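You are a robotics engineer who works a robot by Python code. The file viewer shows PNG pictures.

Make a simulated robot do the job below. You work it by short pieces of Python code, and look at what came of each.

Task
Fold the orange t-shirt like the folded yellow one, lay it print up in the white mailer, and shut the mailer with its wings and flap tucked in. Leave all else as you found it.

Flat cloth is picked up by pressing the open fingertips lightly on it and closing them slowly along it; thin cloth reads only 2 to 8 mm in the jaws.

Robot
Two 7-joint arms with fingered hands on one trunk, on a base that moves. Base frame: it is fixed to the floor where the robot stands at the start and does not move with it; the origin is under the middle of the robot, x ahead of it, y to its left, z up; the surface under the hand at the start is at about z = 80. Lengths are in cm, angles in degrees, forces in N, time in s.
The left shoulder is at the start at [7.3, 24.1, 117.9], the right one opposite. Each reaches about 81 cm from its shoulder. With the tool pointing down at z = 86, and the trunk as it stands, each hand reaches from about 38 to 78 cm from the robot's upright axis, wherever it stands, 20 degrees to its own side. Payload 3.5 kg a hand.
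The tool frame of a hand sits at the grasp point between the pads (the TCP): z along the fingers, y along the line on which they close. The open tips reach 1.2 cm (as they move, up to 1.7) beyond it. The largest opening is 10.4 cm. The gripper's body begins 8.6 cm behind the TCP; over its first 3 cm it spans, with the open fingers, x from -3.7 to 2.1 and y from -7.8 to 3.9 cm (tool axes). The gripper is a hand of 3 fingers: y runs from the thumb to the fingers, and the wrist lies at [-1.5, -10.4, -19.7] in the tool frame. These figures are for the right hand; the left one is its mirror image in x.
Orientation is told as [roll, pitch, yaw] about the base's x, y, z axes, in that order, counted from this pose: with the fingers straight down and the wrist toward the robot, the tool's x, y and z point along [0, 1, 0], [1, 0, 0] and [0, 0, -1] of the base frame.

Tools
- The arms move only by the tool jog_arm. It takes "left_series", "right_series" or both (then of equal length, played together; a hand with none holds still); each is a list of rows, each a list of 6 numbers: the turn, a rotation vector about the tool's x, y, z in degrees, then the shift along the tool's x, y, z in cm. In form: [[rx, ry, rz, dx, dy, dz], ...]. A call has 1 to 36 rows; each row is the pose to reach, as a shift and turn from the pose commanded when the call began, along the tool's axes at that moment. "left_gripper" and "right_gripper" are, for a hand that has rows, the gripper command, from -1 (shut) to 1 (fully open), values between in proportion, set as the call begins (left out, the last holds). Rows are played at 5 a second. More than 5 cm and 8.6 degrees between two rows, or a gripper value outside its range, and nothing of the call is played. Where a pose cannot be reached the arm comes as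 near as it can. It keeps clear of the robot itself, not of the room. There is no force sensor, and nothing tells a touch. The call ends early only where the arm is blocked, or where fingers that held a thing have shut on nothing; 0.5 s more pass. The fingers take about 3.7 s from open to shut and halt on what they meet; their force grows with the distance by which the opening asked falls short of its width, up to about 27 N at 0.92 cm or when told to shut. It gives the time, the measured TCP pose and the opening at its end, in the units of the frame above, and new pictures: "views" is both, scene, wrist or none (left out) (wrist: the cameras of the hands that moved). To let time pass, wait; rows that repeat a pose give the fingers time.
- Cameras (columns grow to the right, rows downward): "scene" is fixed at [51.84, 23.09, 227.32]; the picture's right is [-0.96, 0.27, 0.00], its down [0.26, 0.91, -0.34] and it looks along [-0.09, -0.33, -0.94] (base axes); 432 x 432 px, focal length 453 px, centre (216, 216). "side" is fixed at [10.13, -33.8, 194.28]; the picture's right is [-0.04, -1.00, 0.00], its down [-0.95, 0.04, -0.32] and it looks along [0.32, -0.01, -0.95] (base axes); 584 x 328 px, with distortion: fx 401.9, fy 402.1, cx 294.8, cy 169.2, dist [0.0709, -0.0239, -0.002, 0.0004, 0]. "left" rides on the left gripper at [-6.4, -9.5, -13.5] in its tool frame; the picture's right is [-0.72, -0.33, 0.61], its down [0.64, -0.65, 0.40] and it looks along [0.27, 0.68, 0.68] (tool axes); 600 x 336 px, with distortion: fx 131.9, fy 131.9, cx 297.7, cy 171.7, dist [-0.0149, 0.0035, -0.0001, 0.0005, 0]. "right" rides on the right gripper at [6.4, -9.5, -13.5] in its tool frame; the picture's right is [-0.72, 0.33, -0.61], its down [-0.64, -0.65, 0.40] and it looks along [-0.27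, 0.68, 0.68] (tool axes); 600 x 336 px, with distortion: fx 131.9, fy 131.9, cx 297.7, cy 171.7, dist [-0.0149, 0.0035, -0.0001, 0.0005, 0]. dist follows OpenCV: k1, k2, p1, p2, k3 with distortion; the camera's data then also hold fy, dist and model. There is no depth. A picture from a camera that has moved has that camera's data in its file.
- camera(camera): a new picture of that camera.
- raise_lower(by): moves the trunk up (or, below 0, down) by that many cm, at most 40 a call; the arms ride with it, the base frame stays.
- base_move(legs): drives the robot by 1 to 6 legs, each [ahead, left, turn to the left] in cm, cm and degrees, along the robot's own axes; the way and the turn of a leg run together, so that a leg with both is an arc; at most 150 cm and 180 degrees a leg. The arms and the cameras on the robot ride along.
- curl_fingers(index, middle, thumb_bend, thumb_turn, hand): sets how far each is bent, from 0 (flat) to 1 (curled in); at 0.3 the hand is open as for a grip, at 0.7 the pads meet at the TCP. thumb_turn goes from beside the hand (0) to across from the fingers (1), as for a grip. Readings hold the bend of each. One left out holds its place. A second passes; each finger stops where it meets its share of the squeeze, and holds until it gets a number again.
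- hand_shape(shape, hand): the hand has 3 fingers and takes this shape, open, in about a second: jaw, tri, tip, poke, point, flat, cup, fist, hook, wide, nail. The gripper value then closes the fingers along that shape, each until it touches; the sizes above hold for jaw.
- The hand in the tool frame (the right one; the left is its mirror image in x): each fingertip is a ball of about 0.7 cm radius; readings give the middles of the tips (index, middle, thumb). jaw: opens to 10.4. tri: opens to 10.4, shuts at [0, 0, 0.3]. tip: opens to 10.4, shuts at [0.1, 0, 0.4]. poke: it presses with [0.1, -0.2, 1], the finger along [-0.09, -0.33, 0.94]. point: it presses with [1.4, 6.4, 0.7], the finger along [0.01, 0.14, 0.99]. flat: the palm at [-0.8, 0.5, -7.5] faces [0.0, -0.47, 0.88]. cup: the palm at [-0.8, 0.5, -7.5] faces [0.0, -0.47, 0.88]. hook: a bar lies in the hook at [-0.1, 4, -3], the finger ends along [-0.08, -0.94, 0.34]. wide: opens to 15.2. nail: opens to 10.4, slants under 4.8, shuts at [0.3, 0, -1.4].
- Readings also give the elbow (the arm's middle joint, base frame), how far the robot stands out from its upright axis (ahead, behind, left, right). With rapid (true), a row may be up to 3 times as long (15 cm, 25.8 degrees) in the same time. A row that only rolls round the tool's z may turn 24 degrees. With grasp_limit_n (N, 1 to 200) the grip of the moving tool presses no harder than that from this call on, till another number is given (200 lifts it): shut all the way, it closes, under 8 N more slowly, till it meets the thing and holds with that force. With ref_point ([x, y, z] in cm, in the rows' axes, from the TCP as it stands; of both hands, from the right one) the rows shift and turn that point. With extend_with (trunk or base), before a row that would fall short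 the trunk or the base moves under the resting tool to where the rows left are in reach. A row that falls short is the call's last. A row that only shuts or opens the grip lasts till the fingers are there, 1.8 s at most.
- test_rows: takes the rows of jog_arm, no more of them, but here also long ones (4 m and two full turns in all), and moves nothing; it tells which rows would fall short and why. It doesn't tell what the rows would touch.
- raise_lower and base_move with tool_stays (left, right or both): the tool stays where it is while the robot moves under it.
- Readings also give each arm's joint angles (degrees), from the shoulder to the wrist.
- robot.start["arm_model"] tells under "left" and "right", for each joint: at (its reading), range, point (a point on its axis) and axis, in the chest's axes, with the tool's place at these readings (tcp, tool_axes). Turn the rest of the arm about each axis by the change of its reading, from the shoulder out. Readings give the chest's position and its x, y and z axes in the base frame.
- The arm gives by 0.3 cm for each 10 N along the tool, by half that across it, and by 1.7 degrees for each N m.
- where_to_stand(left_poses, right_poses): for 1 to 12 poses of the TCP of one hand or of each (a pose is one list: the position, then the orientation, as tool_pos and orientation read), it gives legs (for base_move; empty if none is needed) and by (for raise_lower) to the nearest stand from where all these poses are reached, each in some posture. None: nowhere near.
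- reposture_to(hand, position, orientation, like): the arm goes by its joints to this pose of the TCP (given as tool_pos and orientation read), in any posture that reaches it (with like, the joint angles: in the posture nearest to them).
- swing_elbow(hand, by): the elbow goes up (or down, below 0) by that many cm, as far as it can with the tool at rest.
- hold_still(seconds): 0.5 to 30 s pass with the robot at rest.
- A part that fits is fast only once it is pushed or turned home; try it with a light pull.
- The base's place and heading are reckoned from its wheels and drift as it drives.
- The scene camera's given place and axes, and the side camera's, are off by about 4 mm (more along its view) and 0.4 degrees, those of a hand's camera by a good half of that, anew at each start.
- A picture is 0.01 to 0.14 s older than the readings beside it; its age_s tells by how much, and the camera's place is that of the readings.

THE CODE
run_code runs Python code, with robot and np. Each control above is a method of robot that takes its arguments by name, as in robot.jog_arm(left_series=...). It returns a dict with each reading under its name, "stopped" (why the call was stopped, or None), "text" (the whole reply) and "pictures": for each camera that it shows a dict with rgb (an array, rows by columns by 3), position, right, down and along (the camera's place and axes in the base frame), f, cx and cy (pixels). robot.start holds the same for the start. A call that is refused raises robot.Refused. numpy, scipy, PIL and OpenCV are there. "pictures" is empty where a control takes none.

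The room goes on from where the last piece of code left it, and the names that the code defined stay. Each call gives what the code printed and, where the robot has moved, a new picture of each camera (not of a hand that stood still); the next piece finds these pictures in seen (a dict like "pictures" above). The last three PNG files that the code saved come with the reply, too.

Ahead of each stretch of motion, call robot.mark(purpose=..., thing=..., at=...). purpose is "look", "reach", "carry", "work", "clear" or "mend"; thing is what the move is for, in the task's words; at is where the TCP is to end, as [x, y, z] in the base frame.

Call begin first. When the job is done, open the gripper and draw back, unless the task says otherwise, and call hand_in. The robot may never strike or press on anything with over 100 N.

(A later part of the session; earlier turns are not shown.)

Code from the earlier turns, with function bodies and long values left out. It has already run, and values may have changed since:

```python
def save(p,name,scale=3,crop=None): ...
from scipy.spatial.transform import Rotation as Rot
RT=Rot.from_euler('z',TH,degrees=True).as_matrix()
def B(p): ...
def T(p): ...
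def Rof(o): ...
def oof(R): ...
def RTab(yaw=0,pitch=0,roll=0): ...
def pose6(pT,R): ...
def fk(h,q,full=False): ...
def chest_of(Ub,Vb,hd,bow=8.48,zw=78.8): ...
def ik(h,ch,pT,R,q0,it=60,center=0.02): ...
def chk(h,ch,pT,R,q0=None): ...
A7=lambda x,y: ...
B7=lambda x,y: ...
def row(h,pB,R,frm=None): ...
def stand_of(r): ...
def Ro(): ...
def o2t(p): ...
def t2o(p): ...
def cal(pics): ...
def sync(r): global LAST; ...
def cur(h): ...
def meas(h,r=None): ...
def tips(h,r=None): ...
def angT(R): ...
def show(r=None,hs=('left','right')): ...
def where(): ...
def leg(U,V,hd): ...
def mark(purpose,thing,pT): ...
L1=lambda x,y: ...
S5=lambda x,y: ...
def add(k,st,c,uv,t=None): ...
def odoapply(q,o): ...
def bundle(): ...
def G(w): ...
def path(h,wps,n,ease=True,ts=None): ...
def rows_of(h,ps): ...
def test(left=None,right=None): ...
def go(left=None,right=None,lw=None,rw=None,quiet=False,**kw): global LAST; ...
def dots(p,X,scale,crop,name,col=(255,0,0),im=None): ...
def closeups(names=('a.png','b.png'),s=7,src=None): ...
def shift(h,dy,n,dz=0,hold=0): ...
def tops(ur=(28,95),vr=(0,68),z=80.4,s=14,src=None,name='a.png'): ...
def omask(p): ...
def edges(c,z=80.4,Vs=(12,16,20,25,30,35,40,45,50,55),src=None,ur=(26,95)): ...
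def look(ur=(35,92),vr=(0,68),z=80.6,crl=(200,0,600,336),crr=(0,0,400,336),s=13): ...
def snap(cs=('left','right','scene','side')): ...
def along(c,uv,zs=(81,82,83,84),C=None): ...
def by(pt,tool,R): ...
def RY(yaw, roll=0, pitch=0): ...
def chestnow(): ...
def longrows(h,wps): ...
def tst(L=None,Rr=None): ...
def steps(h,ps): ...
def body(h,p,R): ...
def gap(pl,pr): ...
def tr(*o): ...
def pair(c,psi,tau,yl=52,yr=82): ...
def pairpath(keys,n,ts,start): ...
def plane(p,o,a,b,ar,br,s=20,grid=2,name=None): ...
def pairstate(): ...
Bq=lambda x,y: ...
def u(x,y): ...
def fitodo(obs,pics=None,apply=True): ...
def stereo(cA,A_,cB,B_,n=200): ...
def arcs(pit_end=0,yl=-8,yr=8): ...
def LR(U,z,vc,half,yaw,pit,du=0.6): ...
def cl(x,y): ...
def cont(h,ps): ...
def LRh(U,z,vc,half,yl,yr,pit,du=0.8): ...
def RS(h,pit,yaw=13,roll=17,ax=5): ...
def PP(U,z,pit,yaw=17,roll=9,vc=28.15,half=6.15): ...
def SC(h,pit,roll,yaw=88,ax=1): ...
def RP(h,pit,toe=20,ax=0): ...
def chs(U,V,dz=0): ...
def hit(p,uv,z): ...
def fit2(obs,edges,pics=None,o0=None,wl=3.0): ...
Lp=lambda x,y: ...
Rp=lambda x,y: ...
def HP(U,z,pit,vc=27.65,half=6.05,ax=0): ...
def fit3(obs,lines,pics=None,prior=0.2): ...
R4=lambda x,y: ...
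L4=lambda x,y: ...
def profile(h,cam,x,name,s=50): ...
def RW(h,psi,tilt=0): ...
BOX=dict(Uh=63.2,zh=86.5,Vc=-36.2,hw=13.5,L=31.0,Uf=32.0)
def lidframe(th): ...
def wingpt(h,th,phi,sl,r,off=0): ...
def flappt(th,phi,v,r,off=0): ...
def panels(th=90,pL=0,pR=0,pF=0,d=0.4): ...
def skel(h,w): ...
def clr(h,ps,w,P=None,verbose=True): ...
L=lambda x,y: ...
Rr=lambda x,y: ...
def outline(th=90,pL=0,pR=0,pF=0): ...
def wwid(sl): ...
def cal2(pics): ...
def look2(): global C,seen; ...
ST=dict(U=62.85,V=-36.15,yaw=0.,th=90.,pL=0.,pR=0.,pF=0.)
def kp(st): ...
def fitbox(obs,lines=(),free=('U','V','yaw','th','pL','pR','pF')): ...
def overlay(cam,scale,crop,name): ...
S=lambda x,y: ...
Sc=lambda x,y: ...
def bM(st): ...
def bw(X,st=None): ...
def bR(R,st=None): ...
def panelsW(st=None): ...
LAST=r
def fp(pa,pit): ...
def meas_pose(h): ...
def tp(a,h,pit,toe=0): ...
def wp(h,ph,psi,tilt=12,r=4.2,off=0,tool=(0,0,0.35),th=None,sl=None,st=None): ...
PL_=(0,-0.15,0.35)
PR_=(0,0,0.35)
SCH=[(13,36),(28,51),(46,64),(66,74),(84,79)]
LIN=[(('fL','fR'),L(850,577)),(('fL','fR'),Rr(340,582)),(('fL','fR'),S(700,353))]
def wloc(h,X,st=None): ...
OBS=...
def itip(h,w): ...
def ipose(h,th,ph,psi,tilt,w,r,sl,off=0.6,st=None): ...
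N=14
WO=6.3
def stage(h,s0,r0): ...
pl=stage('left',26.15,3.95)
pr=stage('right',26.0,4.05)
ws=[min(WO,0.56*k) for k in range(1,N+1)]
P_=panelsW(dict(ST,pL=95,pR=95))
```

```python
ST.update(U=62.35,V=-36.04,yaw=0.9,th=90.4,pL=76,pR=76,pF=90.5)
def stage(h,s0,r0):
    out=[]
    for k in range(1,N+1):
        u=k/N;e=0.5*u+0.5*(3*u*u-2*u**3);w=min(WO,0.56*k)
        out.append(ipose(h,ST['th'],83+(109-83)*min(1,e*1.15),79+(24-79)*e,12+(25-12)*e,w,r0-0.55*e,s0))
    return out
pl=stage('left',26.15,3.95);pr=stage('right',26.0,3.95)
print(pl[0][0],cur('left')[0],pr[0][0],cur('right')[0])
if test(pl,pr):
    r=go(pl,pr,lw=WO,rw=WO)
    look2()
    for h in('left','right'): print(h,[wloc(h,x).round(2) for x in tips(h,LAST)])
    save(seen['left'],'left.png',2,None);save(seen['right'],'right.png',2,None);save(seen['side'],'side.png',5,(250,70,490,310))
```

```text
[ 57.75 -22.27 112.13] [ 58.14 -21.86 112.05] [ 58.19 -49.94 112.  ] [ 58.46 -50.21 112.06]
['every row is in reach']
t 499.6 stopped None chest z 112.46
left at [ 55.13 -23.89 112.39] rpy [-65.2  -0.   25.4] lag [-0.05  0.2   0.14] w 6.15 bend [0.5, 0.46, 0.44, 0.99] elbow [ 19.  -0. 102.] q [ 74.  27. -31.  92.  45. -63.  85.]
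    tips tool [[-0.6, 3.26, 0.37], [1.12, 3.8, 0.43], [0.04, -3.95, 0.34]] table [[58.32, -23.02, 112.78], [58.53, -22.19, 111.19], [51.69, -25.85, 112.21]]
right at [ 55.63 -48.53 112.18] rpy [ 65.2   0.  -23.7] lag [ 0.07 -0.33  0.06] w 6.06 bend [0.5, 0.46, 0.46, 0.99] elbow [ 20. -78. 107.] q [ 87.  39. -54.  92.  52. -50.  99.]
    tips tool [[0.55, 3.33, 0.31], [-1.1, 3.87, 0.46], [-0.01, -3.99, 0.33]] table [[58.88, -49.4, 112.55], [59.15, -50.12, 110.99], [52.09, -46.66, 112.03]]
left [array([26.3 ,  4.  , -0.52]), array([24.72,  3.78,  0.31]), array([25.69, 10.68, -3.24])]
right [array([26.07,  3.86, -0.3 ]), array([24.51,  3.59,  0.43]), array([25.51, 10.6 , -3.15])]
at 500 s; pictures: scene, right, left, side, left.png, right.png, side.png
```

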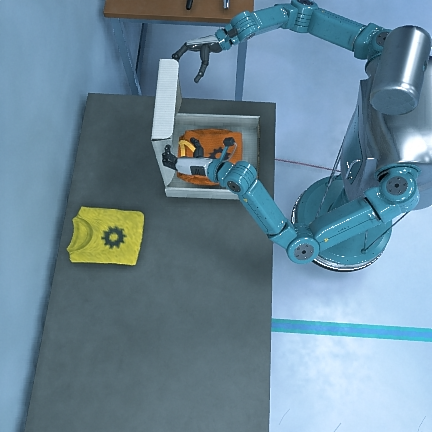

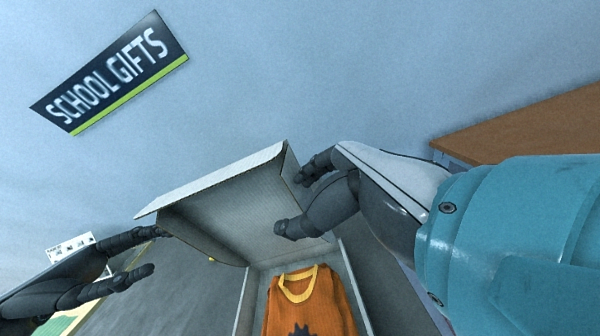

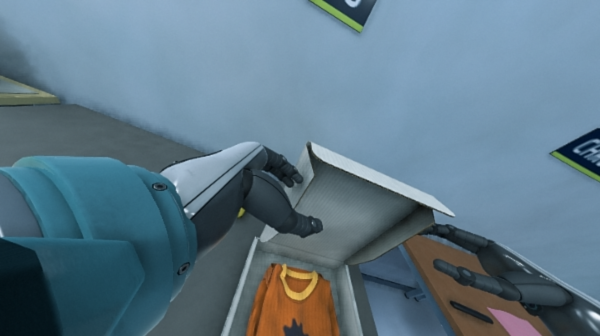

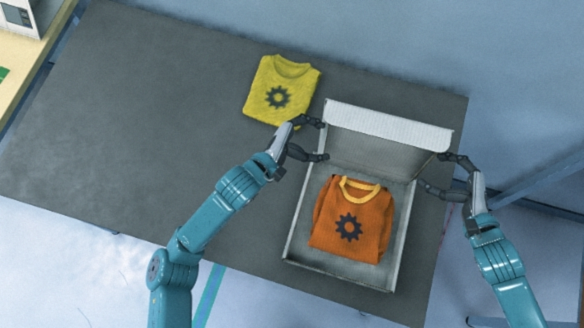

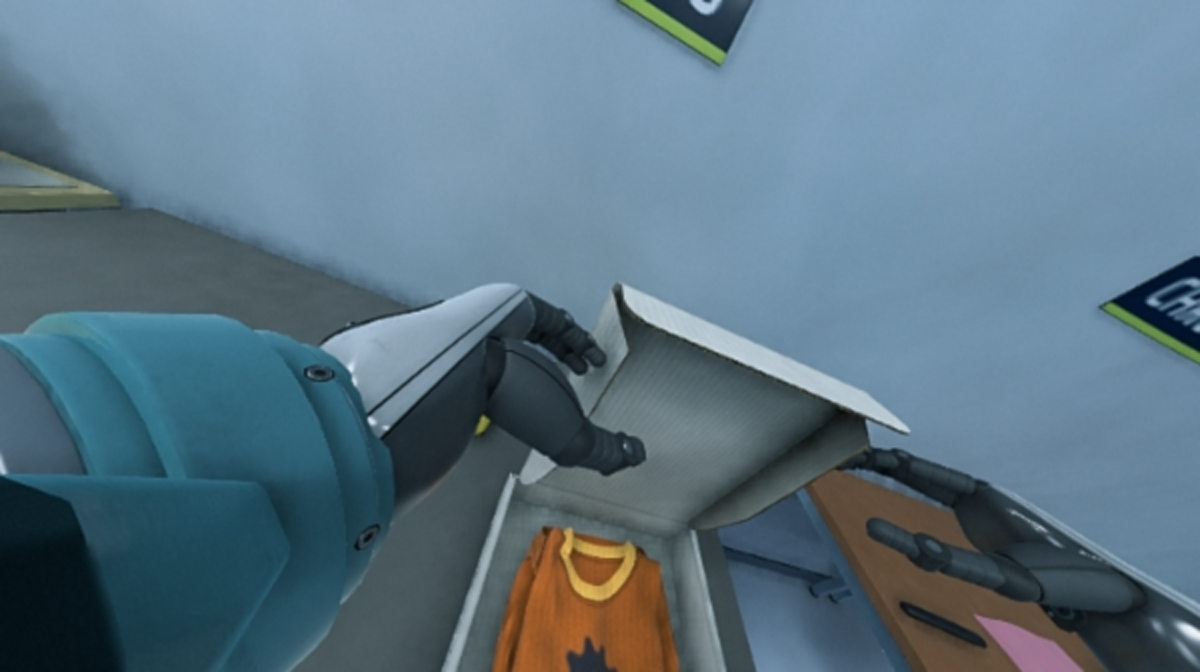

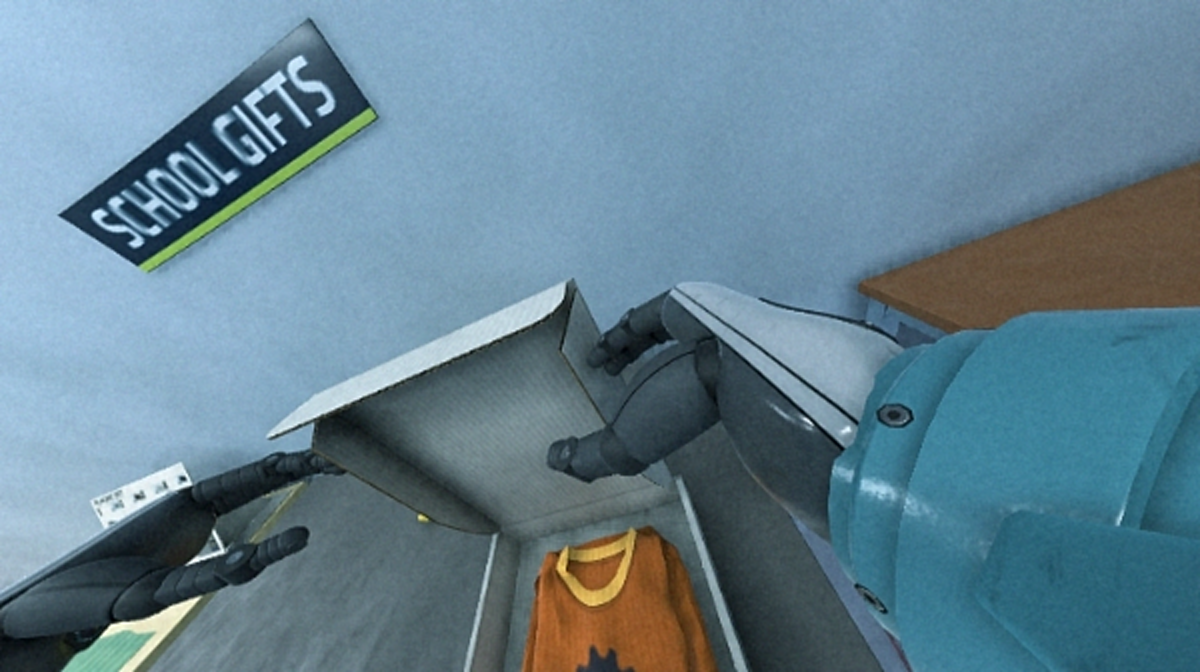

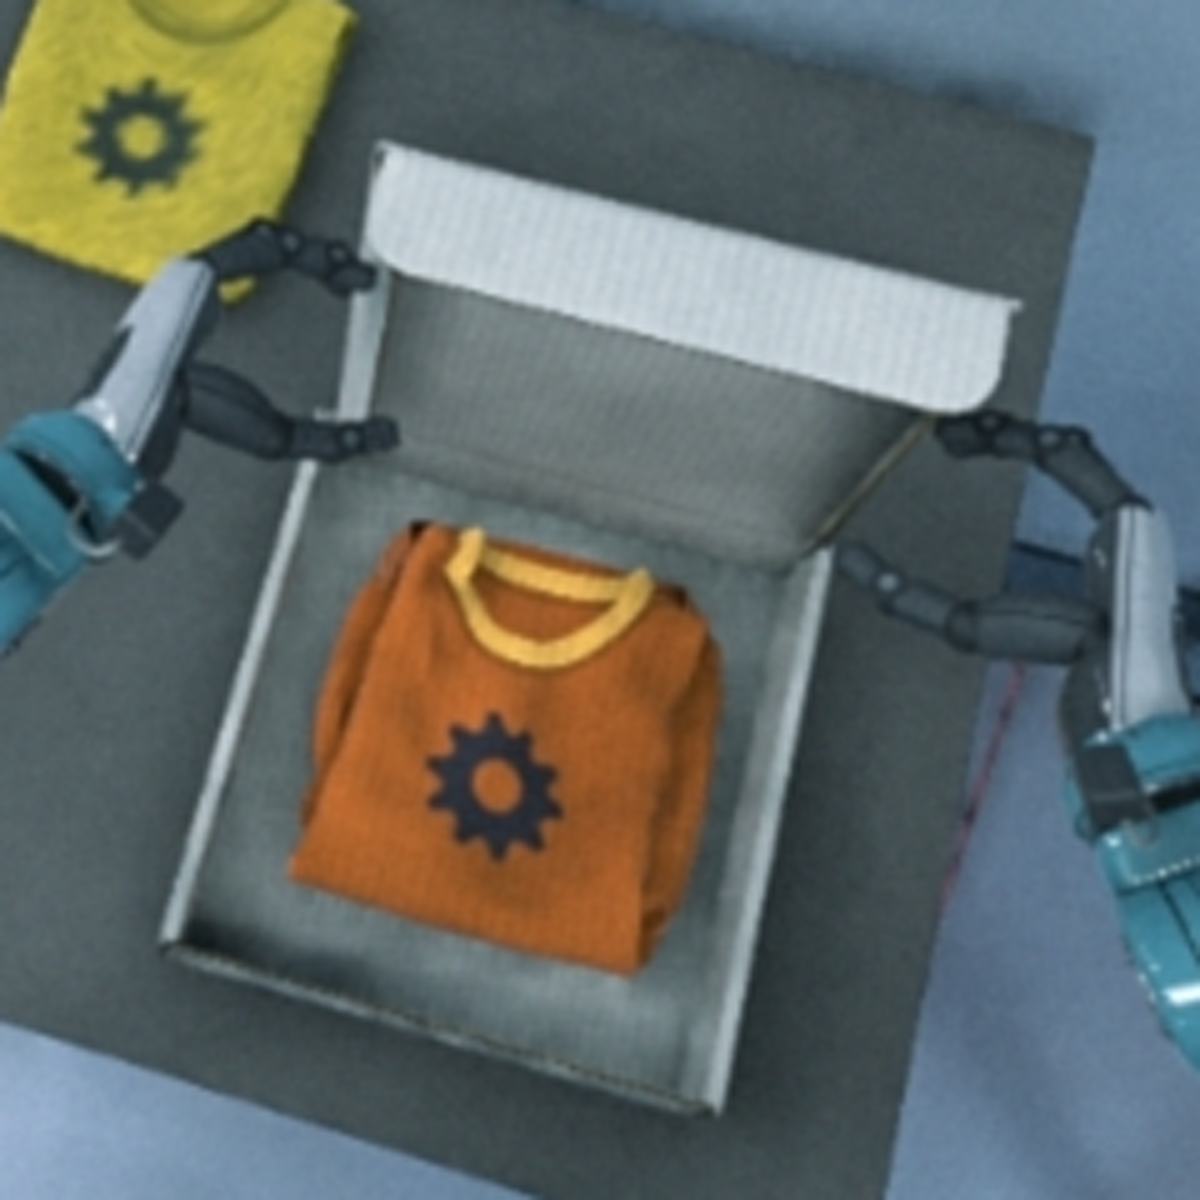

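```python
ST.update(pL=104,pR=104)
OBS=[('bfl',S(158,944)),('bfr',S(722,1115)),('hL',L(512,476)),('hR',L(691,529)),('hL',Rr(495,534)),('hR',Rr(680,478)),('hR',S(827,549)),
 ('wL',L(629,351)),('wR',Rr(560,348)),('wR',L(869,447)),('wL',Rr(312,450)),('nL',L(617,285)),('nR',Rr(573,279)),('nL',S(381,144)),('nR',S(1022,303))]
LIN=[(('fL','fR'),L(760,371)),(('fL','fR'),Rr(420,376)),(('fL','fR'),S(700,350))]
fitbox(OBS,LIN,free=('U','V','yaw','th','pL','pR','pF'))
IT={h:np.array(LAST[h+'_fingertips'][0]) for h in('left','right')}
LOC={h:wloc(h,cur(h)[0]+T(cur(h)[1]@IT[h])) for h in('left','right')};print(IT,LOC)
def lpose(h,th,psi,tilt,dl=0,loc=None,st=None):
    st=st or ST;O,s,n=lidframe(th);a=LOC[h] if loc is None else loc;e=np.array([0,1. if h=='left' else -1.,0])
    return by(bw(O+a[0]*s-a[1]*n+(BOX['hw']+a[2]+dl)*e,st),IT[h],bR(RW(h,psi,tilt),st))
def arc(t0,t1,n):
    u=np.arange(1,n+1)/n;return t0+(t1-t0)*(0.5*u+0.5*(3*u*u-2*u**3))
T0=ST['th']
sched=lambda t:(np.interp(t,[14,50,T0],[6,9,24]),np.interp(t,[14,T0],[30,25]),np.interp(t,[50,T0],[0.2,0]))
ths=np.concatenate([arc(T0,32,18),arc(32,14,7)])
pl=[lpose('left',t,*sched(t)) for t in ths];pr=[lpose('right',t,*sched(t)) for t in ths]
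print(steps('left',pl),steps('right',pr),pl[0][0],cur('left')[0])
for h,ps in(('left',pl),('right',pr)):
    o=[]
    for t,p in zip(ths[::2],ps[::2]):
        P_=panelsW(dict(ST,th=t));P_.pop('w'+h[0]);o+=clr(h,[p],6.1,P_,False)
    print(h,o)
test(pl,pr)
```

```text
{'U': 62.02, 'V': -35.98, 'yaw': 1.23, 'th': 91.67, 'pL': 110.0, 'pR': 110.52, 'pF': 91.52, 'dz': 0.0, 'pitch': 0.0, 'roll': 0.0} res [ 0.7  1.5 -0.   0.9  0.3  0.3  0.8 -1.8  1.  -2.4 -1.  -0.2  0.2  0.8  0.  -0.4 -0.4  1.5  1.3 -0.5  0.4  0.7  0.3 -2.9 -1.   0.2  0.2 -0.1 -0.1 -0.2 -0.
 -0.1  0.4]
{'left': array([-0.6 ,  3.26,  0.37]), 'right': array([0.55, 3.33, 0.31])} {'left': array([26.08,  4.13, -0.8 ]), 'right': array([25.92,  4.24, -0.61])}
(np.float64(1.91), np.float64(1.51)) (np.float64(1.9), np.float64(1.51)) [ 54.29 -24.08 112.12] [ 55.17 -24.09 112.25]
left ['2.7 in/lid', '2.6 in/lid', '2.5 in/lid', '2.4 in/lid', '2.3 in/lid', '2.2 in/lid', '2.1 in/lid', '2.1 in/lid', '2.1 th/flap', '1.9 th/flap', '1.6 th/flap', '1.4 th/flap', '-0.0 mi/walls']
right ['2.8 in/lid', '2.7 in/lid', '2.6 in/lid', '2.5 in/lid', '2.4 in/lid', '2.3 in/lid', '2.2 in/lid', '2.2 in/lid', '2.1 th/flap', '1.9 th/flap', '1.6 th/flap', '1.4 th/flap', '-0.2 mi/walls']
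['every row is in reach']
at 500 s; pictures: scene, side
```

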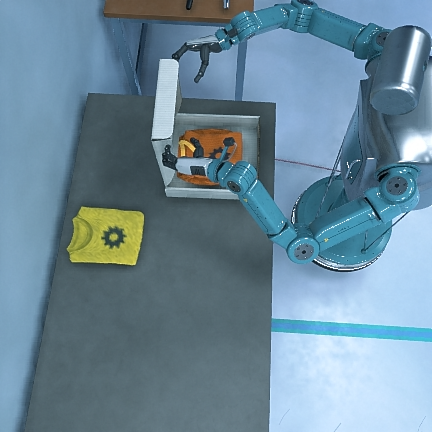

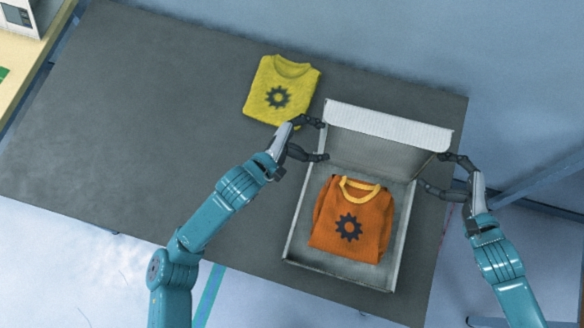

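```python
mark('work','lid of the mailer',lpose('right',17,*sched(17))[0])
r=go(pl[:18],pr[:18])
look2()
ST.update(th=32)
for h in('left','right'): print(h,[wloc(h,x).round(2) for x in tips(h,LAST)])
save(seen['left'],'left.png',2,None);save(seen['right'],'right.png',2,None);save(seen['side'],'side.png',5,(250,70,490,310))
```

```text
t 503.7 stopped None chest z 112.51
left at [ 34.05 -23.44  96.47] rpy [-61.    0.1   8.7] lag [-0.08 -0.05  0.05] w 6.42 bend [0.46, 0.46, 0.45, 0.99] elbow [ 2. 10. 94.] q [ 29.  52. -20. 132.  54. -48.  80.]
    tips tool [[-0.57, 3.82, 0.42], [1.12, 3.8, 0.43], [0.04, -3.95, 0.34]] table [[37.93, -23.49, 96.76], [37.78, -22.7, 95.28], [30.19, -24.31, 96.28]]
right at [ 34.68 -49.92  96.21] rpy [61.1  0.1 -6.2] lag [-0.03 -0.07 -0.05] w 6.27 bend [0.46, 0.46, 0.46, 0.99] elbow [  5. -89. 104.] q [ 55.  70. -55. 131.  45. -29. 102.]
    tips tool [[0.61, 3.83, 0.51], [-1.1, 3.87, 0.46], [0.05, -3.91, 0.33]] table [[38.57, -49.6, 96.49], [38.52, -50.46, 95.02], [30.83, -49.19, 96.1]]
left [array([25.66,  3.88, -0.6 ]), array([24.98,  5.21,  0.2 ]), array([31.98,  8.4 , -1.25])]
right [array([25.45,  4.06, -0.49]), array([24.73,  5.35,  0.38]), array([31.8 ,  8.49, -1.06])]
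at 504 s; pictures: scene, right, left, side, left.png, right.png, side.png
```

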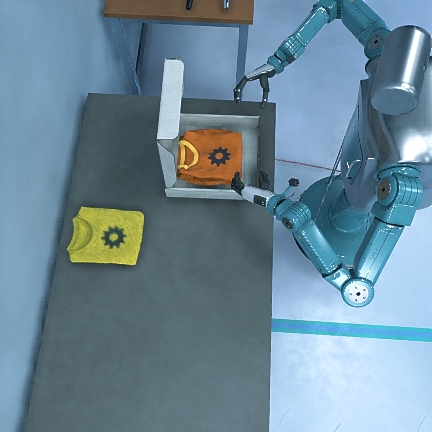

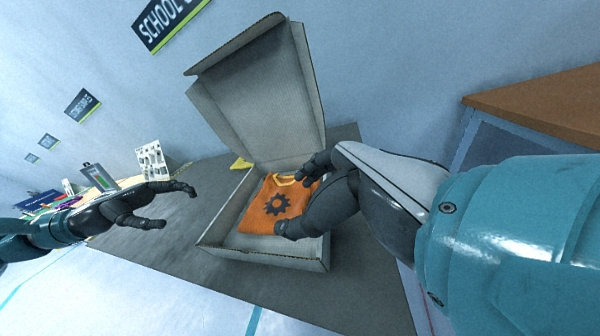

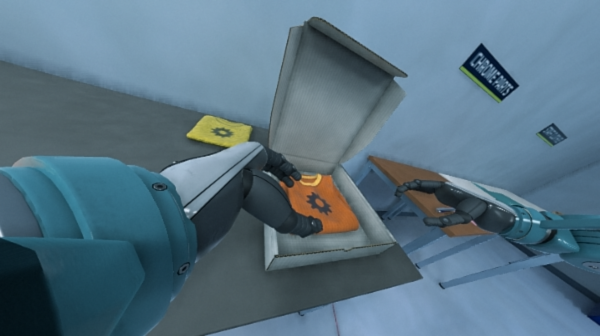

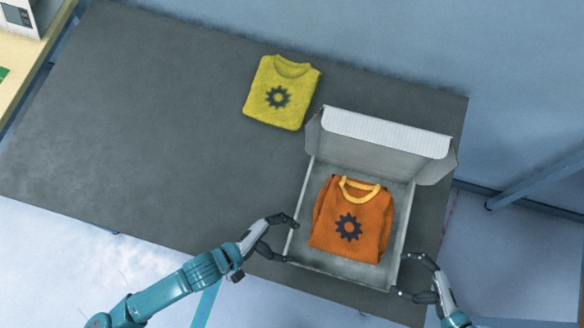

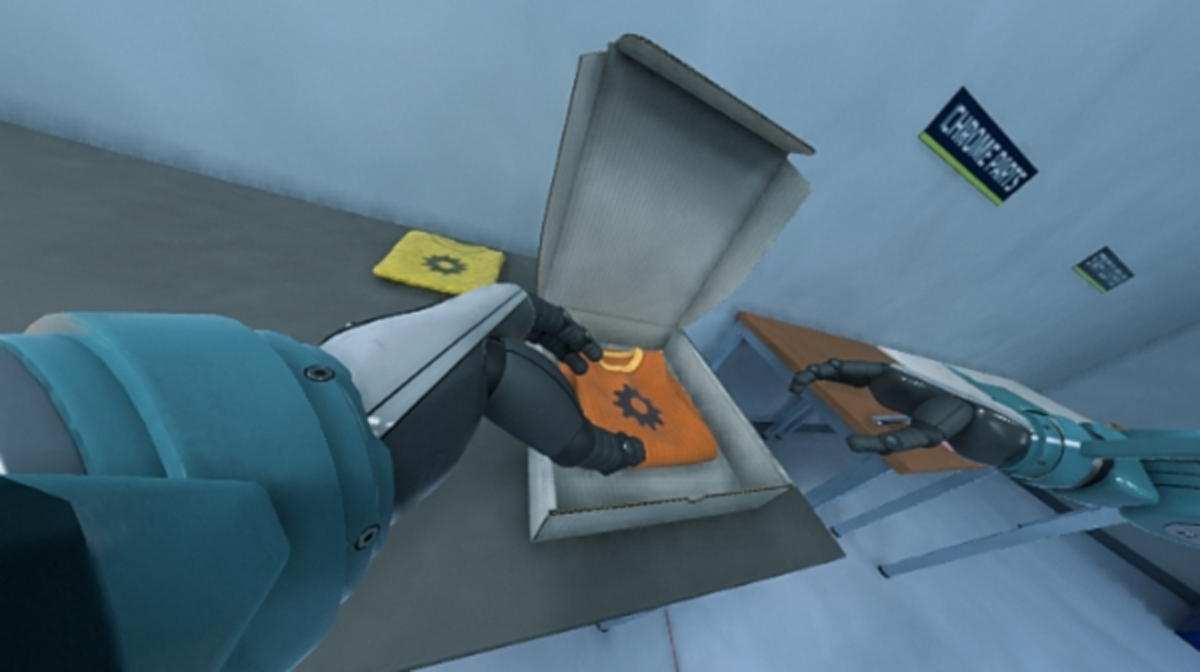

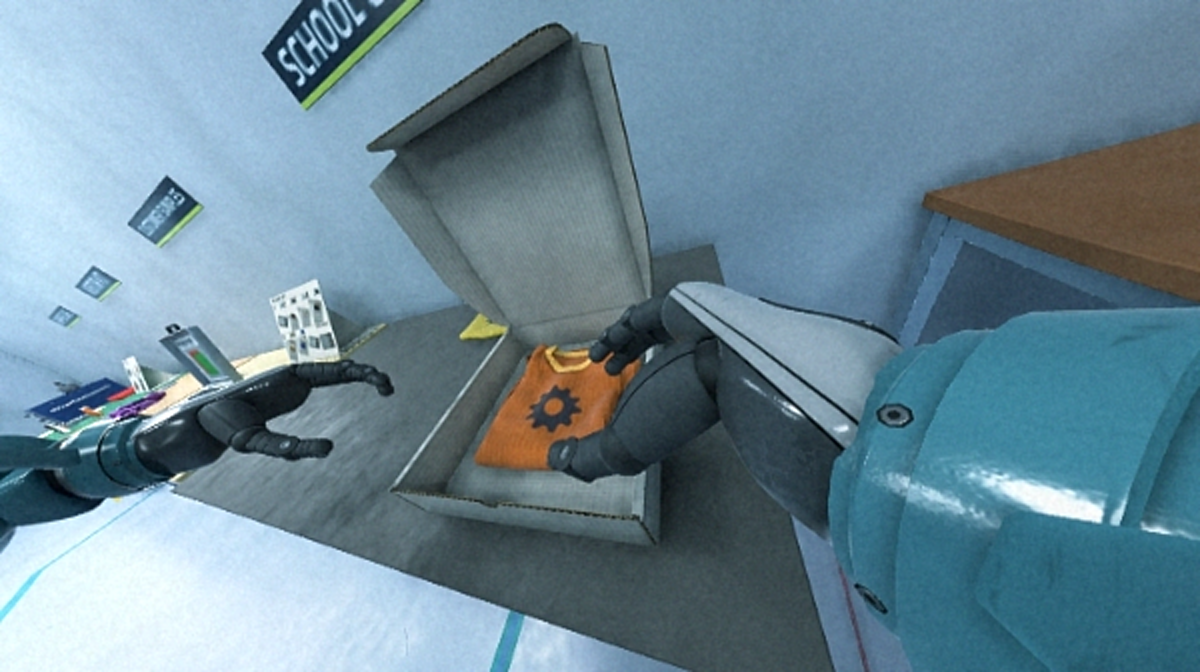

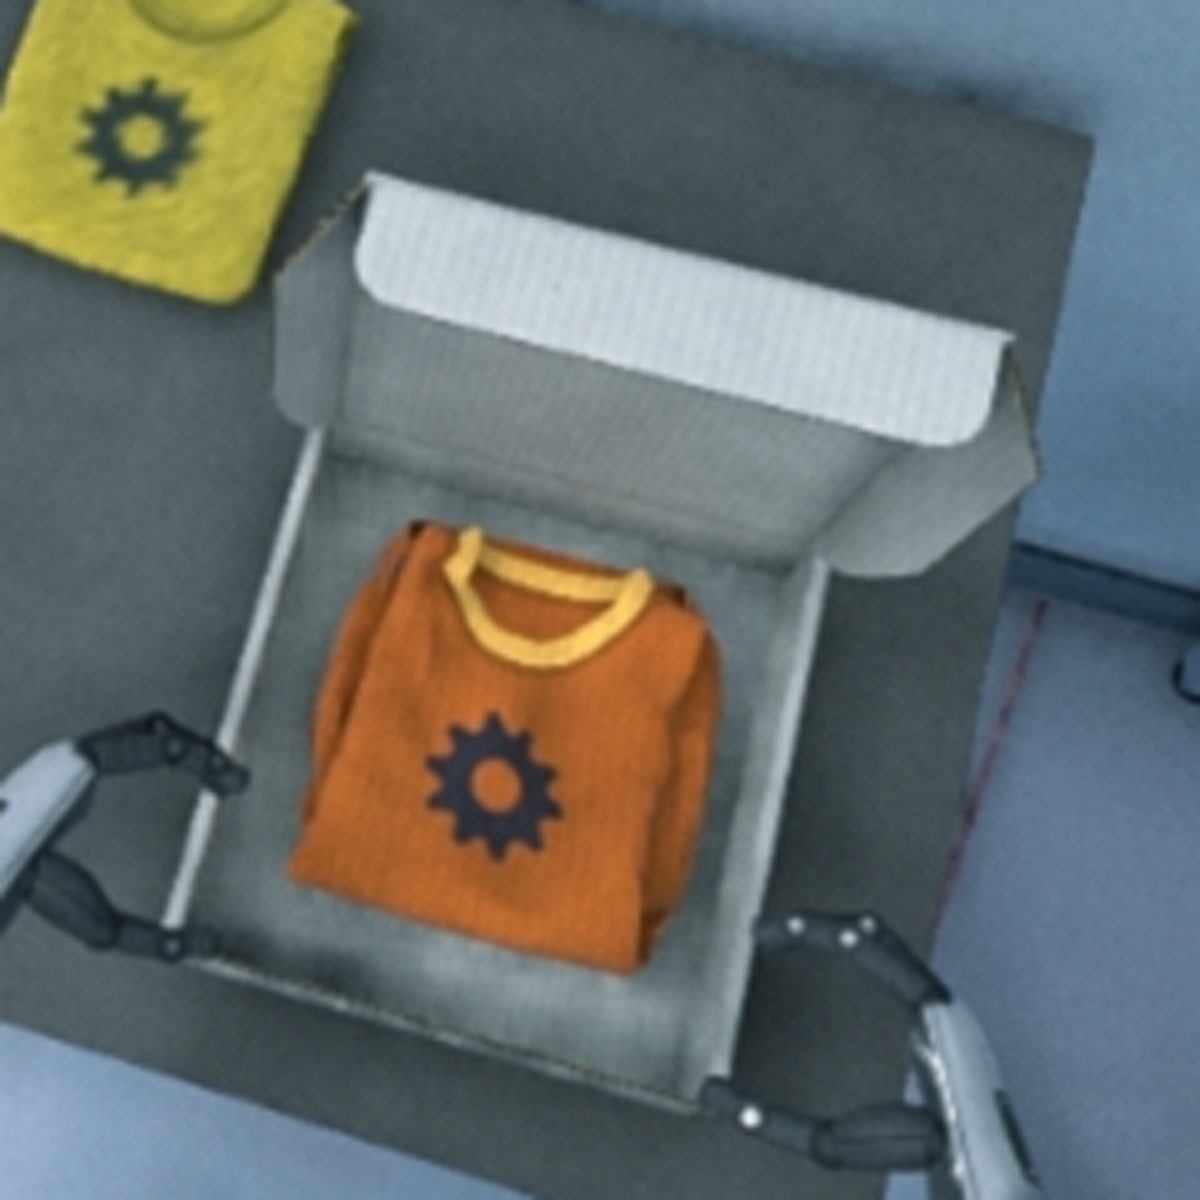

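```python
ST.update(th=87,pL=55,pR=55)
OBS=[('bfl',L(538,518)),('bfr',L(793,486)),('bfl',Rr(390,490)),('bfr',Rr(647,519)),('hR',L(679,327)),('hL',Rr(505,328)),
 ('wL',L(580,55)),('wR',L(811,186)),('wL',Rr(370,184)),('wR',Rr(606,45)),('wL',S(272,276)),('wR',S(1043,471)),('nL',L(610,43)),('nR',Rr(577,32)),('nL',S(369,173)),('nR',S(1014,336))]
LIN=[(('fL','fR'),L(720,88)),(('fL','fR'),Rr(470,79)),(('fL','fR'),S(700,384))]
fitbox(OBS,LIN,free=('U','V','yaw','th','pL','pR','pF'))
overlay('left',4,(230,0,440,290),'left.png');overlay('right',4,(160,0,370,290),'right.png')
```

```text
{'U': 62.07, 'V': -35.85, 'yaw': 1.37, 'th': 88.89, 'pL': 57.25, 'pR': 56.83, 'pF': 90.09, 'dz': 0.0, 'pitch': 0.0, 'roll': 0.0} res [ 5.   0.1  2.2  0.2  0.4 -0.9 -3.3  0.   0.  -0.2  2.6 -0.4  0.2 -3.3  2.3 -0.2  1.1  1.1  0.2  0.9 -0.1  0.5  0.3  0.8 -0.1 -3.5 -0.   1.6  0.2 -0.1 -0.3
 -0.9  1.1 -1.5  0.4]
at 504 s; pictures: left.png, right.png
```

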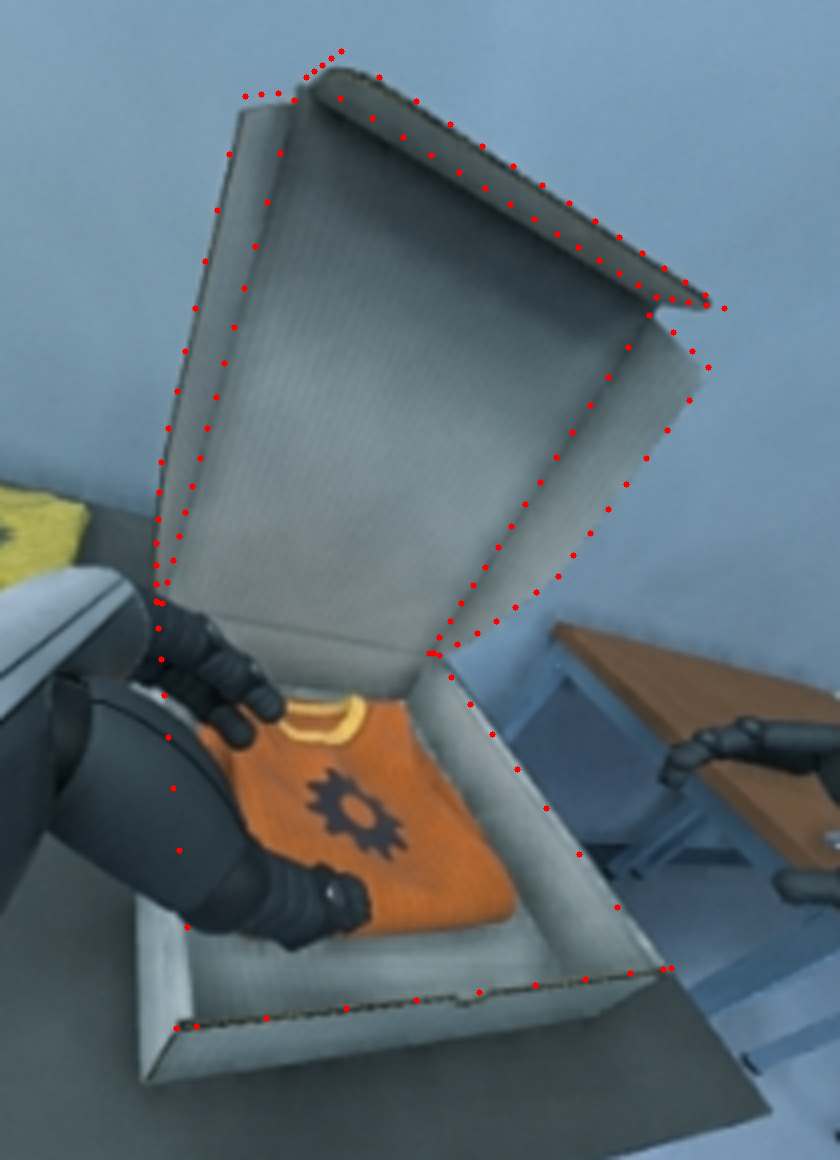

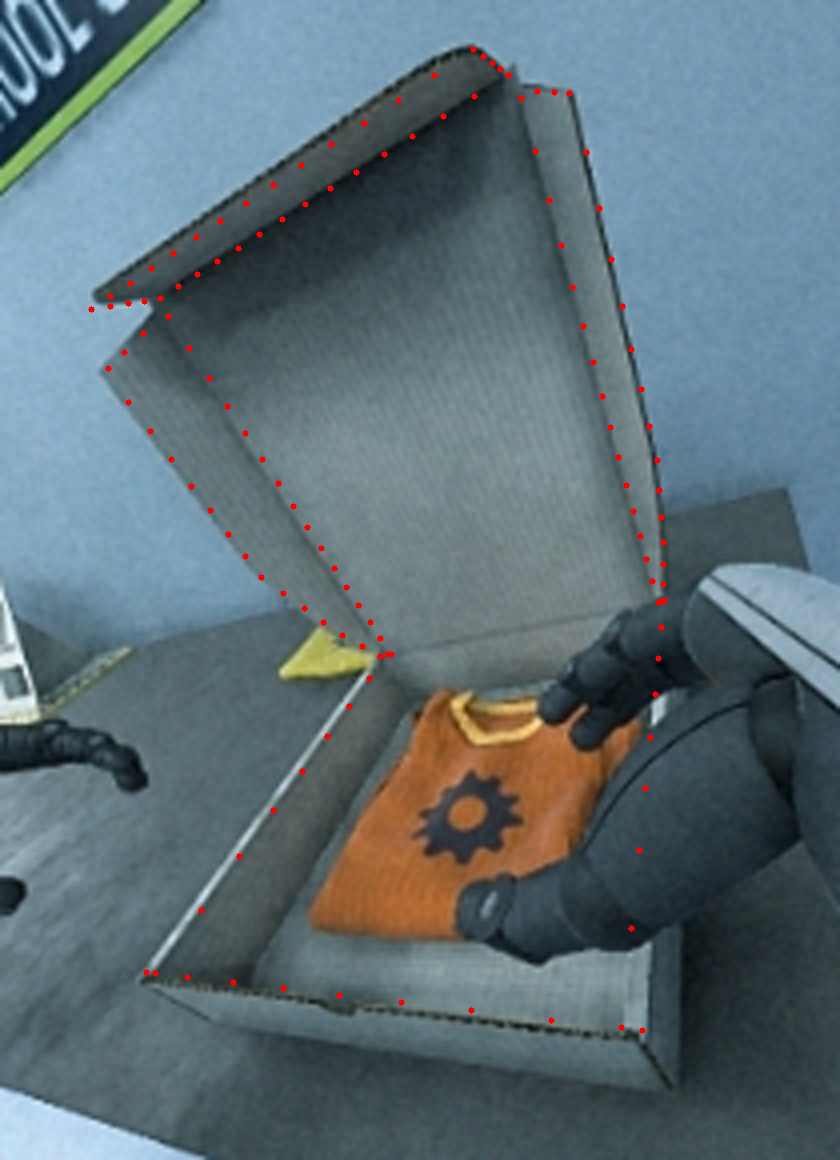

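```python
print('bfl',tr(L(539,516),Rr(390,490)),'bfr',tr(L(793,486),Rr(647,519)),'notch',tr(L(695,502),Rr(490,506)),kp(ST)['bfl'],kp(ST)['bfr'])
def RL_(h,th,psi,tilt,dev=0,st=None):
    return bR(RT@Rot.from_euler('y',-(90-th)+dev,degrees=True).as_matrix()@RT.T@RW(h,psi,tilt),st)
def lp(h,th,s_,a,b,st=None):
    O,s,n=lidframe(th);e=np.array([0,1. if h=='left' else -1.,0]);return bw(O+s_*s+a*n+(BOX['hw']+b)*e,st)
def ftip(h,w): t=itip(h,w);t[0]=-0.25 if h=='right' else 0.25;return t
def ttip(w): return np.array([0,-np.interp(w,[0,3.3,5,6.3,10.4],[0.8,2.45,3.35,3.95,6]),0.32])
def fpose(h,th,s_,a,b,psi,tilt,w,dev=0): return by(lp(h,th,s_,a,b),ftip(h,w),RL_(h,th,psi,tilt,dev))
def tpose(h,th,s_,a,b,psi,tilt,w,dev=0): return by(lp(h,th,s_,a,b),ttip(w),RL_(h,th,psi,tilt,dev))
ch=chestnow()
for h in('left','right'):
    q=np.array(LAST[h+'_joint angles'])
    for args in((89,25,1.2,-1.2,8,20,7.6,0),(75,25,.7,-1.2,-15,22,7.6,5),(60,25,.7,-1.2,-46,25,7.6,10),(58,25,.7,-3.8,-42,25,4,10),(35,25,.7,-3.5,-38,25,4,15),(13,25,.7,-3.5,-38,25,4,15)):
        p,R=fpose(h,*args);print(args,end=' ');q=chk(h,ch,p.round(1),R,q)
```

```text
bfl (array([ 30.33, -21.11,  86.15]), [0.2, 0.2]) bfr (array([ 31.22, -51.81,  85.84]), [0.02, 0.02]) notch (array([ 30.5 , -36.45,  85.72]), [0.12, 0.12]) [ 30.22 -21.7   86.5 ] [ 30.94 -51.5   86.5 ]
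(89, 25, 1.2, -1.2, 8, 20, 7.6, 0) left [ 58.  -23.9 111.8] err 0.00 margin 48 [ 79.  25. -30.  68.  75. -53.  51.] elbow [ 20.  -1. 104.]
(75, 25, 0.7, -1.2, -15, 22, 7.6, 5) left [ 51.7 -22.3 110.4] err 0.00 margin 46 [ 78.  26. -24.  62.  98. -69.  17.] elbow [ 20.  -0. 103.]
(60, 25, 0.7, -1.2, -46, 25, 7.6, 10) left [ 46.9 -20.4 107.8] err 0.00 margin 18 [ 94.  20. -34.  29. 108. -97. -22.] elbow [ 23.  -4. 111.]
(58, 25, 0.7, -3.8, -42, 25, 4, 10) left [ 47.3 -24.4 107.7] err 0.00 margin 29 [ 87.  22. -33.  46. 108. -86. -13.] elbow [ 22.  -3. 107.]
(35, 25, 0.7, -3.5, -38, 25, 4, 15) left [ 40.  -24.4 100.4] err 0.00 margin 47 [ 56.  35. -23.  91. 106. -68. -16.] elbow [13.  3. 96.]
(13, 25, 0.7, -3.5, -38, 25, 4, 15) left [ 36.3 -24.5  91.2] err 0.00 margin 43 [ 32.  32. -13. 101. 104. -60. -47.] elbow [ 5.  3. 89.]
(89, 25, 1.2, -1.2, 8, 20, 7.6, 0) right [ 58.6 -48.  111.8] err 0.00 margin 56 [ 89.  33. -55.  67.  95. -40.  51.] elbow [ 21. -75. 108.]
(75, 25, 0.7, -1.2, -15, 22, 7.6, 5) right [ 52.3 -49.9 110.4] err 0.00 margin 52 [ 82.  31. -37.  61. 110. -63.  15.] elbow [ 21. -75. 105.]
(60, 25, 0.7, -1.2, -46, 25, 7.6, 10) right [ 47.7 -52.  107.8] err 0.00 margin 17 [ 97.  19. -39.  23. 112. -98. -25.] elbow [ 24. -69. 112.]
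(58, 25, 0.7, -3.8, -42, 25, 4, 10) right [ 47.9 -48.  107.7] err 0.00 margin 29 [ 88.  22. -36.  44. 111. -86. -15.] elbow [ 23. -70. 108.]
(35, 25, 0.7, -3.5, -38, 25, 4, 15) right [ 40.5 -48.3 100.4] err 0.00 margin 48 [ 57.  36. -24.  90. 107. -67. -17.] elbow [ 15. -77.  96.]
(13, 25, 0.7, -3.5, -38, 25, 4, 15) right [ 36.9 -48.4  91.2] err 0.00 margin 44 [ 33.  33. -14. 100. 105. -60. -48.] elbow [  7. -77.  89.]
at 504 s; pictures: none, as the robot has not moved
```

```python
T0=ST['th'];WO=7.8
def phA(h): return path(h,[fpose(h,T0,19.5,-13.5,5.0,8,25,WO),fpose(h,T0,24,-4.5,5.3,8,21,WO),fpose(h,T0,24.8,0.3,2.9,8,20,WO),fpose(h,T0,25,1.35,-0.2,7,20,WO),fpose(h,T0,25,1.0,-1.4,4,20,WO)],16)
tB=arc(T0,57,14)
def phB(h): return [fpose(h,t,25,0.7,-1.3,np.interp(t,[57,T0],[-47,2]),np.interp(t,[57,T0],[25,20]),WO,np.interp(t,[57,T0],[8,0])) for t in tB]
PA={h:phA(h) for h in('left','right')};PB={h:phB(h) for h in('left','right')}
for h in('left','right'):
    print(steps(h,PA[h]+PB[h]));clr(h,PA[h],WO,panelsW())
    o=[]
    for t,p in zip(tB,PB[h]):
        P_=panelsW(dict(ST,th=t));P_.pop('lid');o+=clr(h,[p],WO,P_,False)
    print(o);print(wloc(h,PB[h][-1][0]+T(PB[h][-1][1]@ttip(WO)),dict(ST,th=57)))
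test(PA['left']+PB['left'],PA['right']+PB['right'])
```

```text
(np.float64(2.79), np.float64(4.95))
left ['8.9 mi/walls', '10.2 mi/walls', '11.7 mi/walls', '12.6 in/wl', '11.1 in/wl', '9.5 in/wl', '7.7 in/wl', '5.7 in/wl', '3.5 in/wl', '1.6 in/wl', '1.3 in/wl', '1.8 in/wl', '1.6 in/wl', '0.6 in/wl', '0.4 mi/wl', '0.1 mi/lid']
['0.2 mi/wl', '0.2 mi/wl', '0.2 mi/wl', '0.3 mi/wl', '0.3 mi/wl', '0.4 mi/wl', '0.4 mi/wl', '0.4 mi/wl', '0.4 mi/wl', '0.4 mi/wl', '0.5 mi/wl', '0.5 mi/wl', '0.5 mi/wl', '0.5 mi/wl']
[26.14  5.57  5.48]
(np.float64(2.8), np.float64(4.95))
right ['8.8 mi/walls', '10.1 mi/walls', '11.6 mi/walls', '12.7 in/wr', '11.2 in/wr', '9.6 in/wr', '7.7 in/wr', '5.7 in/wr', '3.4 in/wr', '1.5 in/wr', '1.3 in/wr', '1.8 in/wr', '1.6 in/wr', '0.6 in/wr', '0.4 mi/wr', '0.1 mi/lid']
['0.2 mi/wr', '0.2 mi/wr', '0.2 mi/wr', '0.3 mi/wr', '0.3 mi/wr', '0.4 mi/wr', '0.4 mi/wr', '0.4 mi/wr', '0.4 mi/wr', '0.4 mi/wr', '0.5 mi/wr', '0.5 mi/wr', '0.5 mi/wr', '0.5 mi/wr']
[26.14  5.57  5.48]
['every row is in reach']
at 504 s; pictures: scene, side
```

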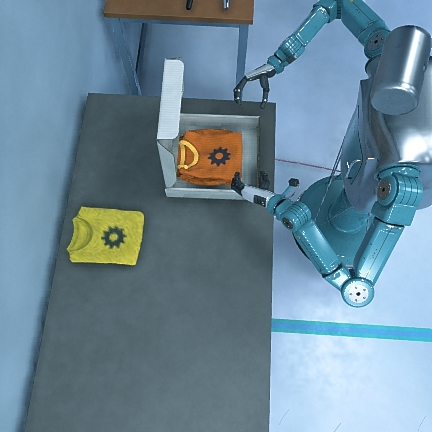

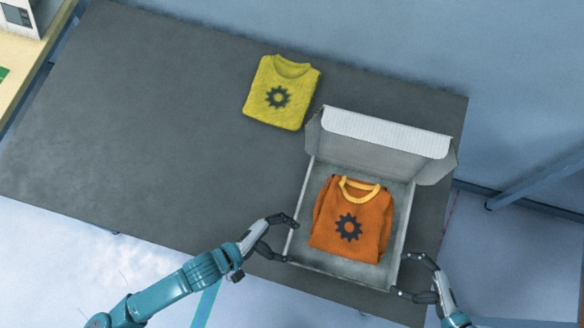

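```python
def phA(h): return path(h,[fpose(h,T0,19.5,-13.5,5.0,8,25,WO),fpose(h,T0,24,-4.5,5.3,8,21,WO),fpose(h,T0,24.8,0.5,3.0,8,20,WO),fpose(h,T0,25,1.7,0.0,7,20,WO),fpose(h,T0,25,1.2,-1.5,4,20,WO)],15)
def phB(h): return [fpose(h,t,25,0.7,-1.5,np.interp(t,[57,T0],[-47,2]),np.interp(t,[57,T0],[25,20]),WO,np.interp(t,[57,T0],[8,0])) for t in tB]
PA={h:phA(h) for h in('left','right')};PB={h:phB(h) for h in('left','right')}
mark('mend','lid of the mailer',PB['right'][-1][0])
r=go(PA['left']+PB['left'],PA['right']+PB['right'],lw=WO,rw=WO)
look2()
save(seen['left'],'left.png',2,None);save(seen['right'],'right.png',2,None);save(seen['side'],'side.png',5,(250,70,490,310))
```

```text
t 509.9 stopped None chest z 112.41
left at [ 45.77 -20.64 106.98] rpy [-46.4 -16.9 -48.4] lag [-0.07 -0.04  0.07] w 7.8 bend [0.41, 0.4, 0.39, 0.99] elbow [ 22.  -3. 107.] q [ 86.  22. -24.  44. 102. -97. -19.]
    tips tool [[-0.58, 4.63, 0.32], [1.13, 4.69, 0.38], [0.06, -4.76, 0.31]] table [[48.2, -24.32, 108.52], [49.33, -23.89, 107.31], [42.65, -17.41, 105.35]]
right at [ 46.64 -51.96 106.85] rpy [ 46.3 -16.5  51.3] lag [ 0.06 -0.1  -0.06] w 7.86 bend [0.4, 0.4, 0.4, 0.99] elbow [ 23. -72. 109.] q [ 91.  26. -42.  40. 118. -92. -24.]
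    tips tool [[0.67, 4.56, 0.47], [-1.18, 4.52, 0.37], [-0.06, -4.68, 0.43]] table [[48.72, -48.08, 108.3], [49.98, -48.67, 107.07], [43.69, -55.22, 105.19]]
at 510 s; pictures: scene, right, left, side, left.png, right.png, side.png
```

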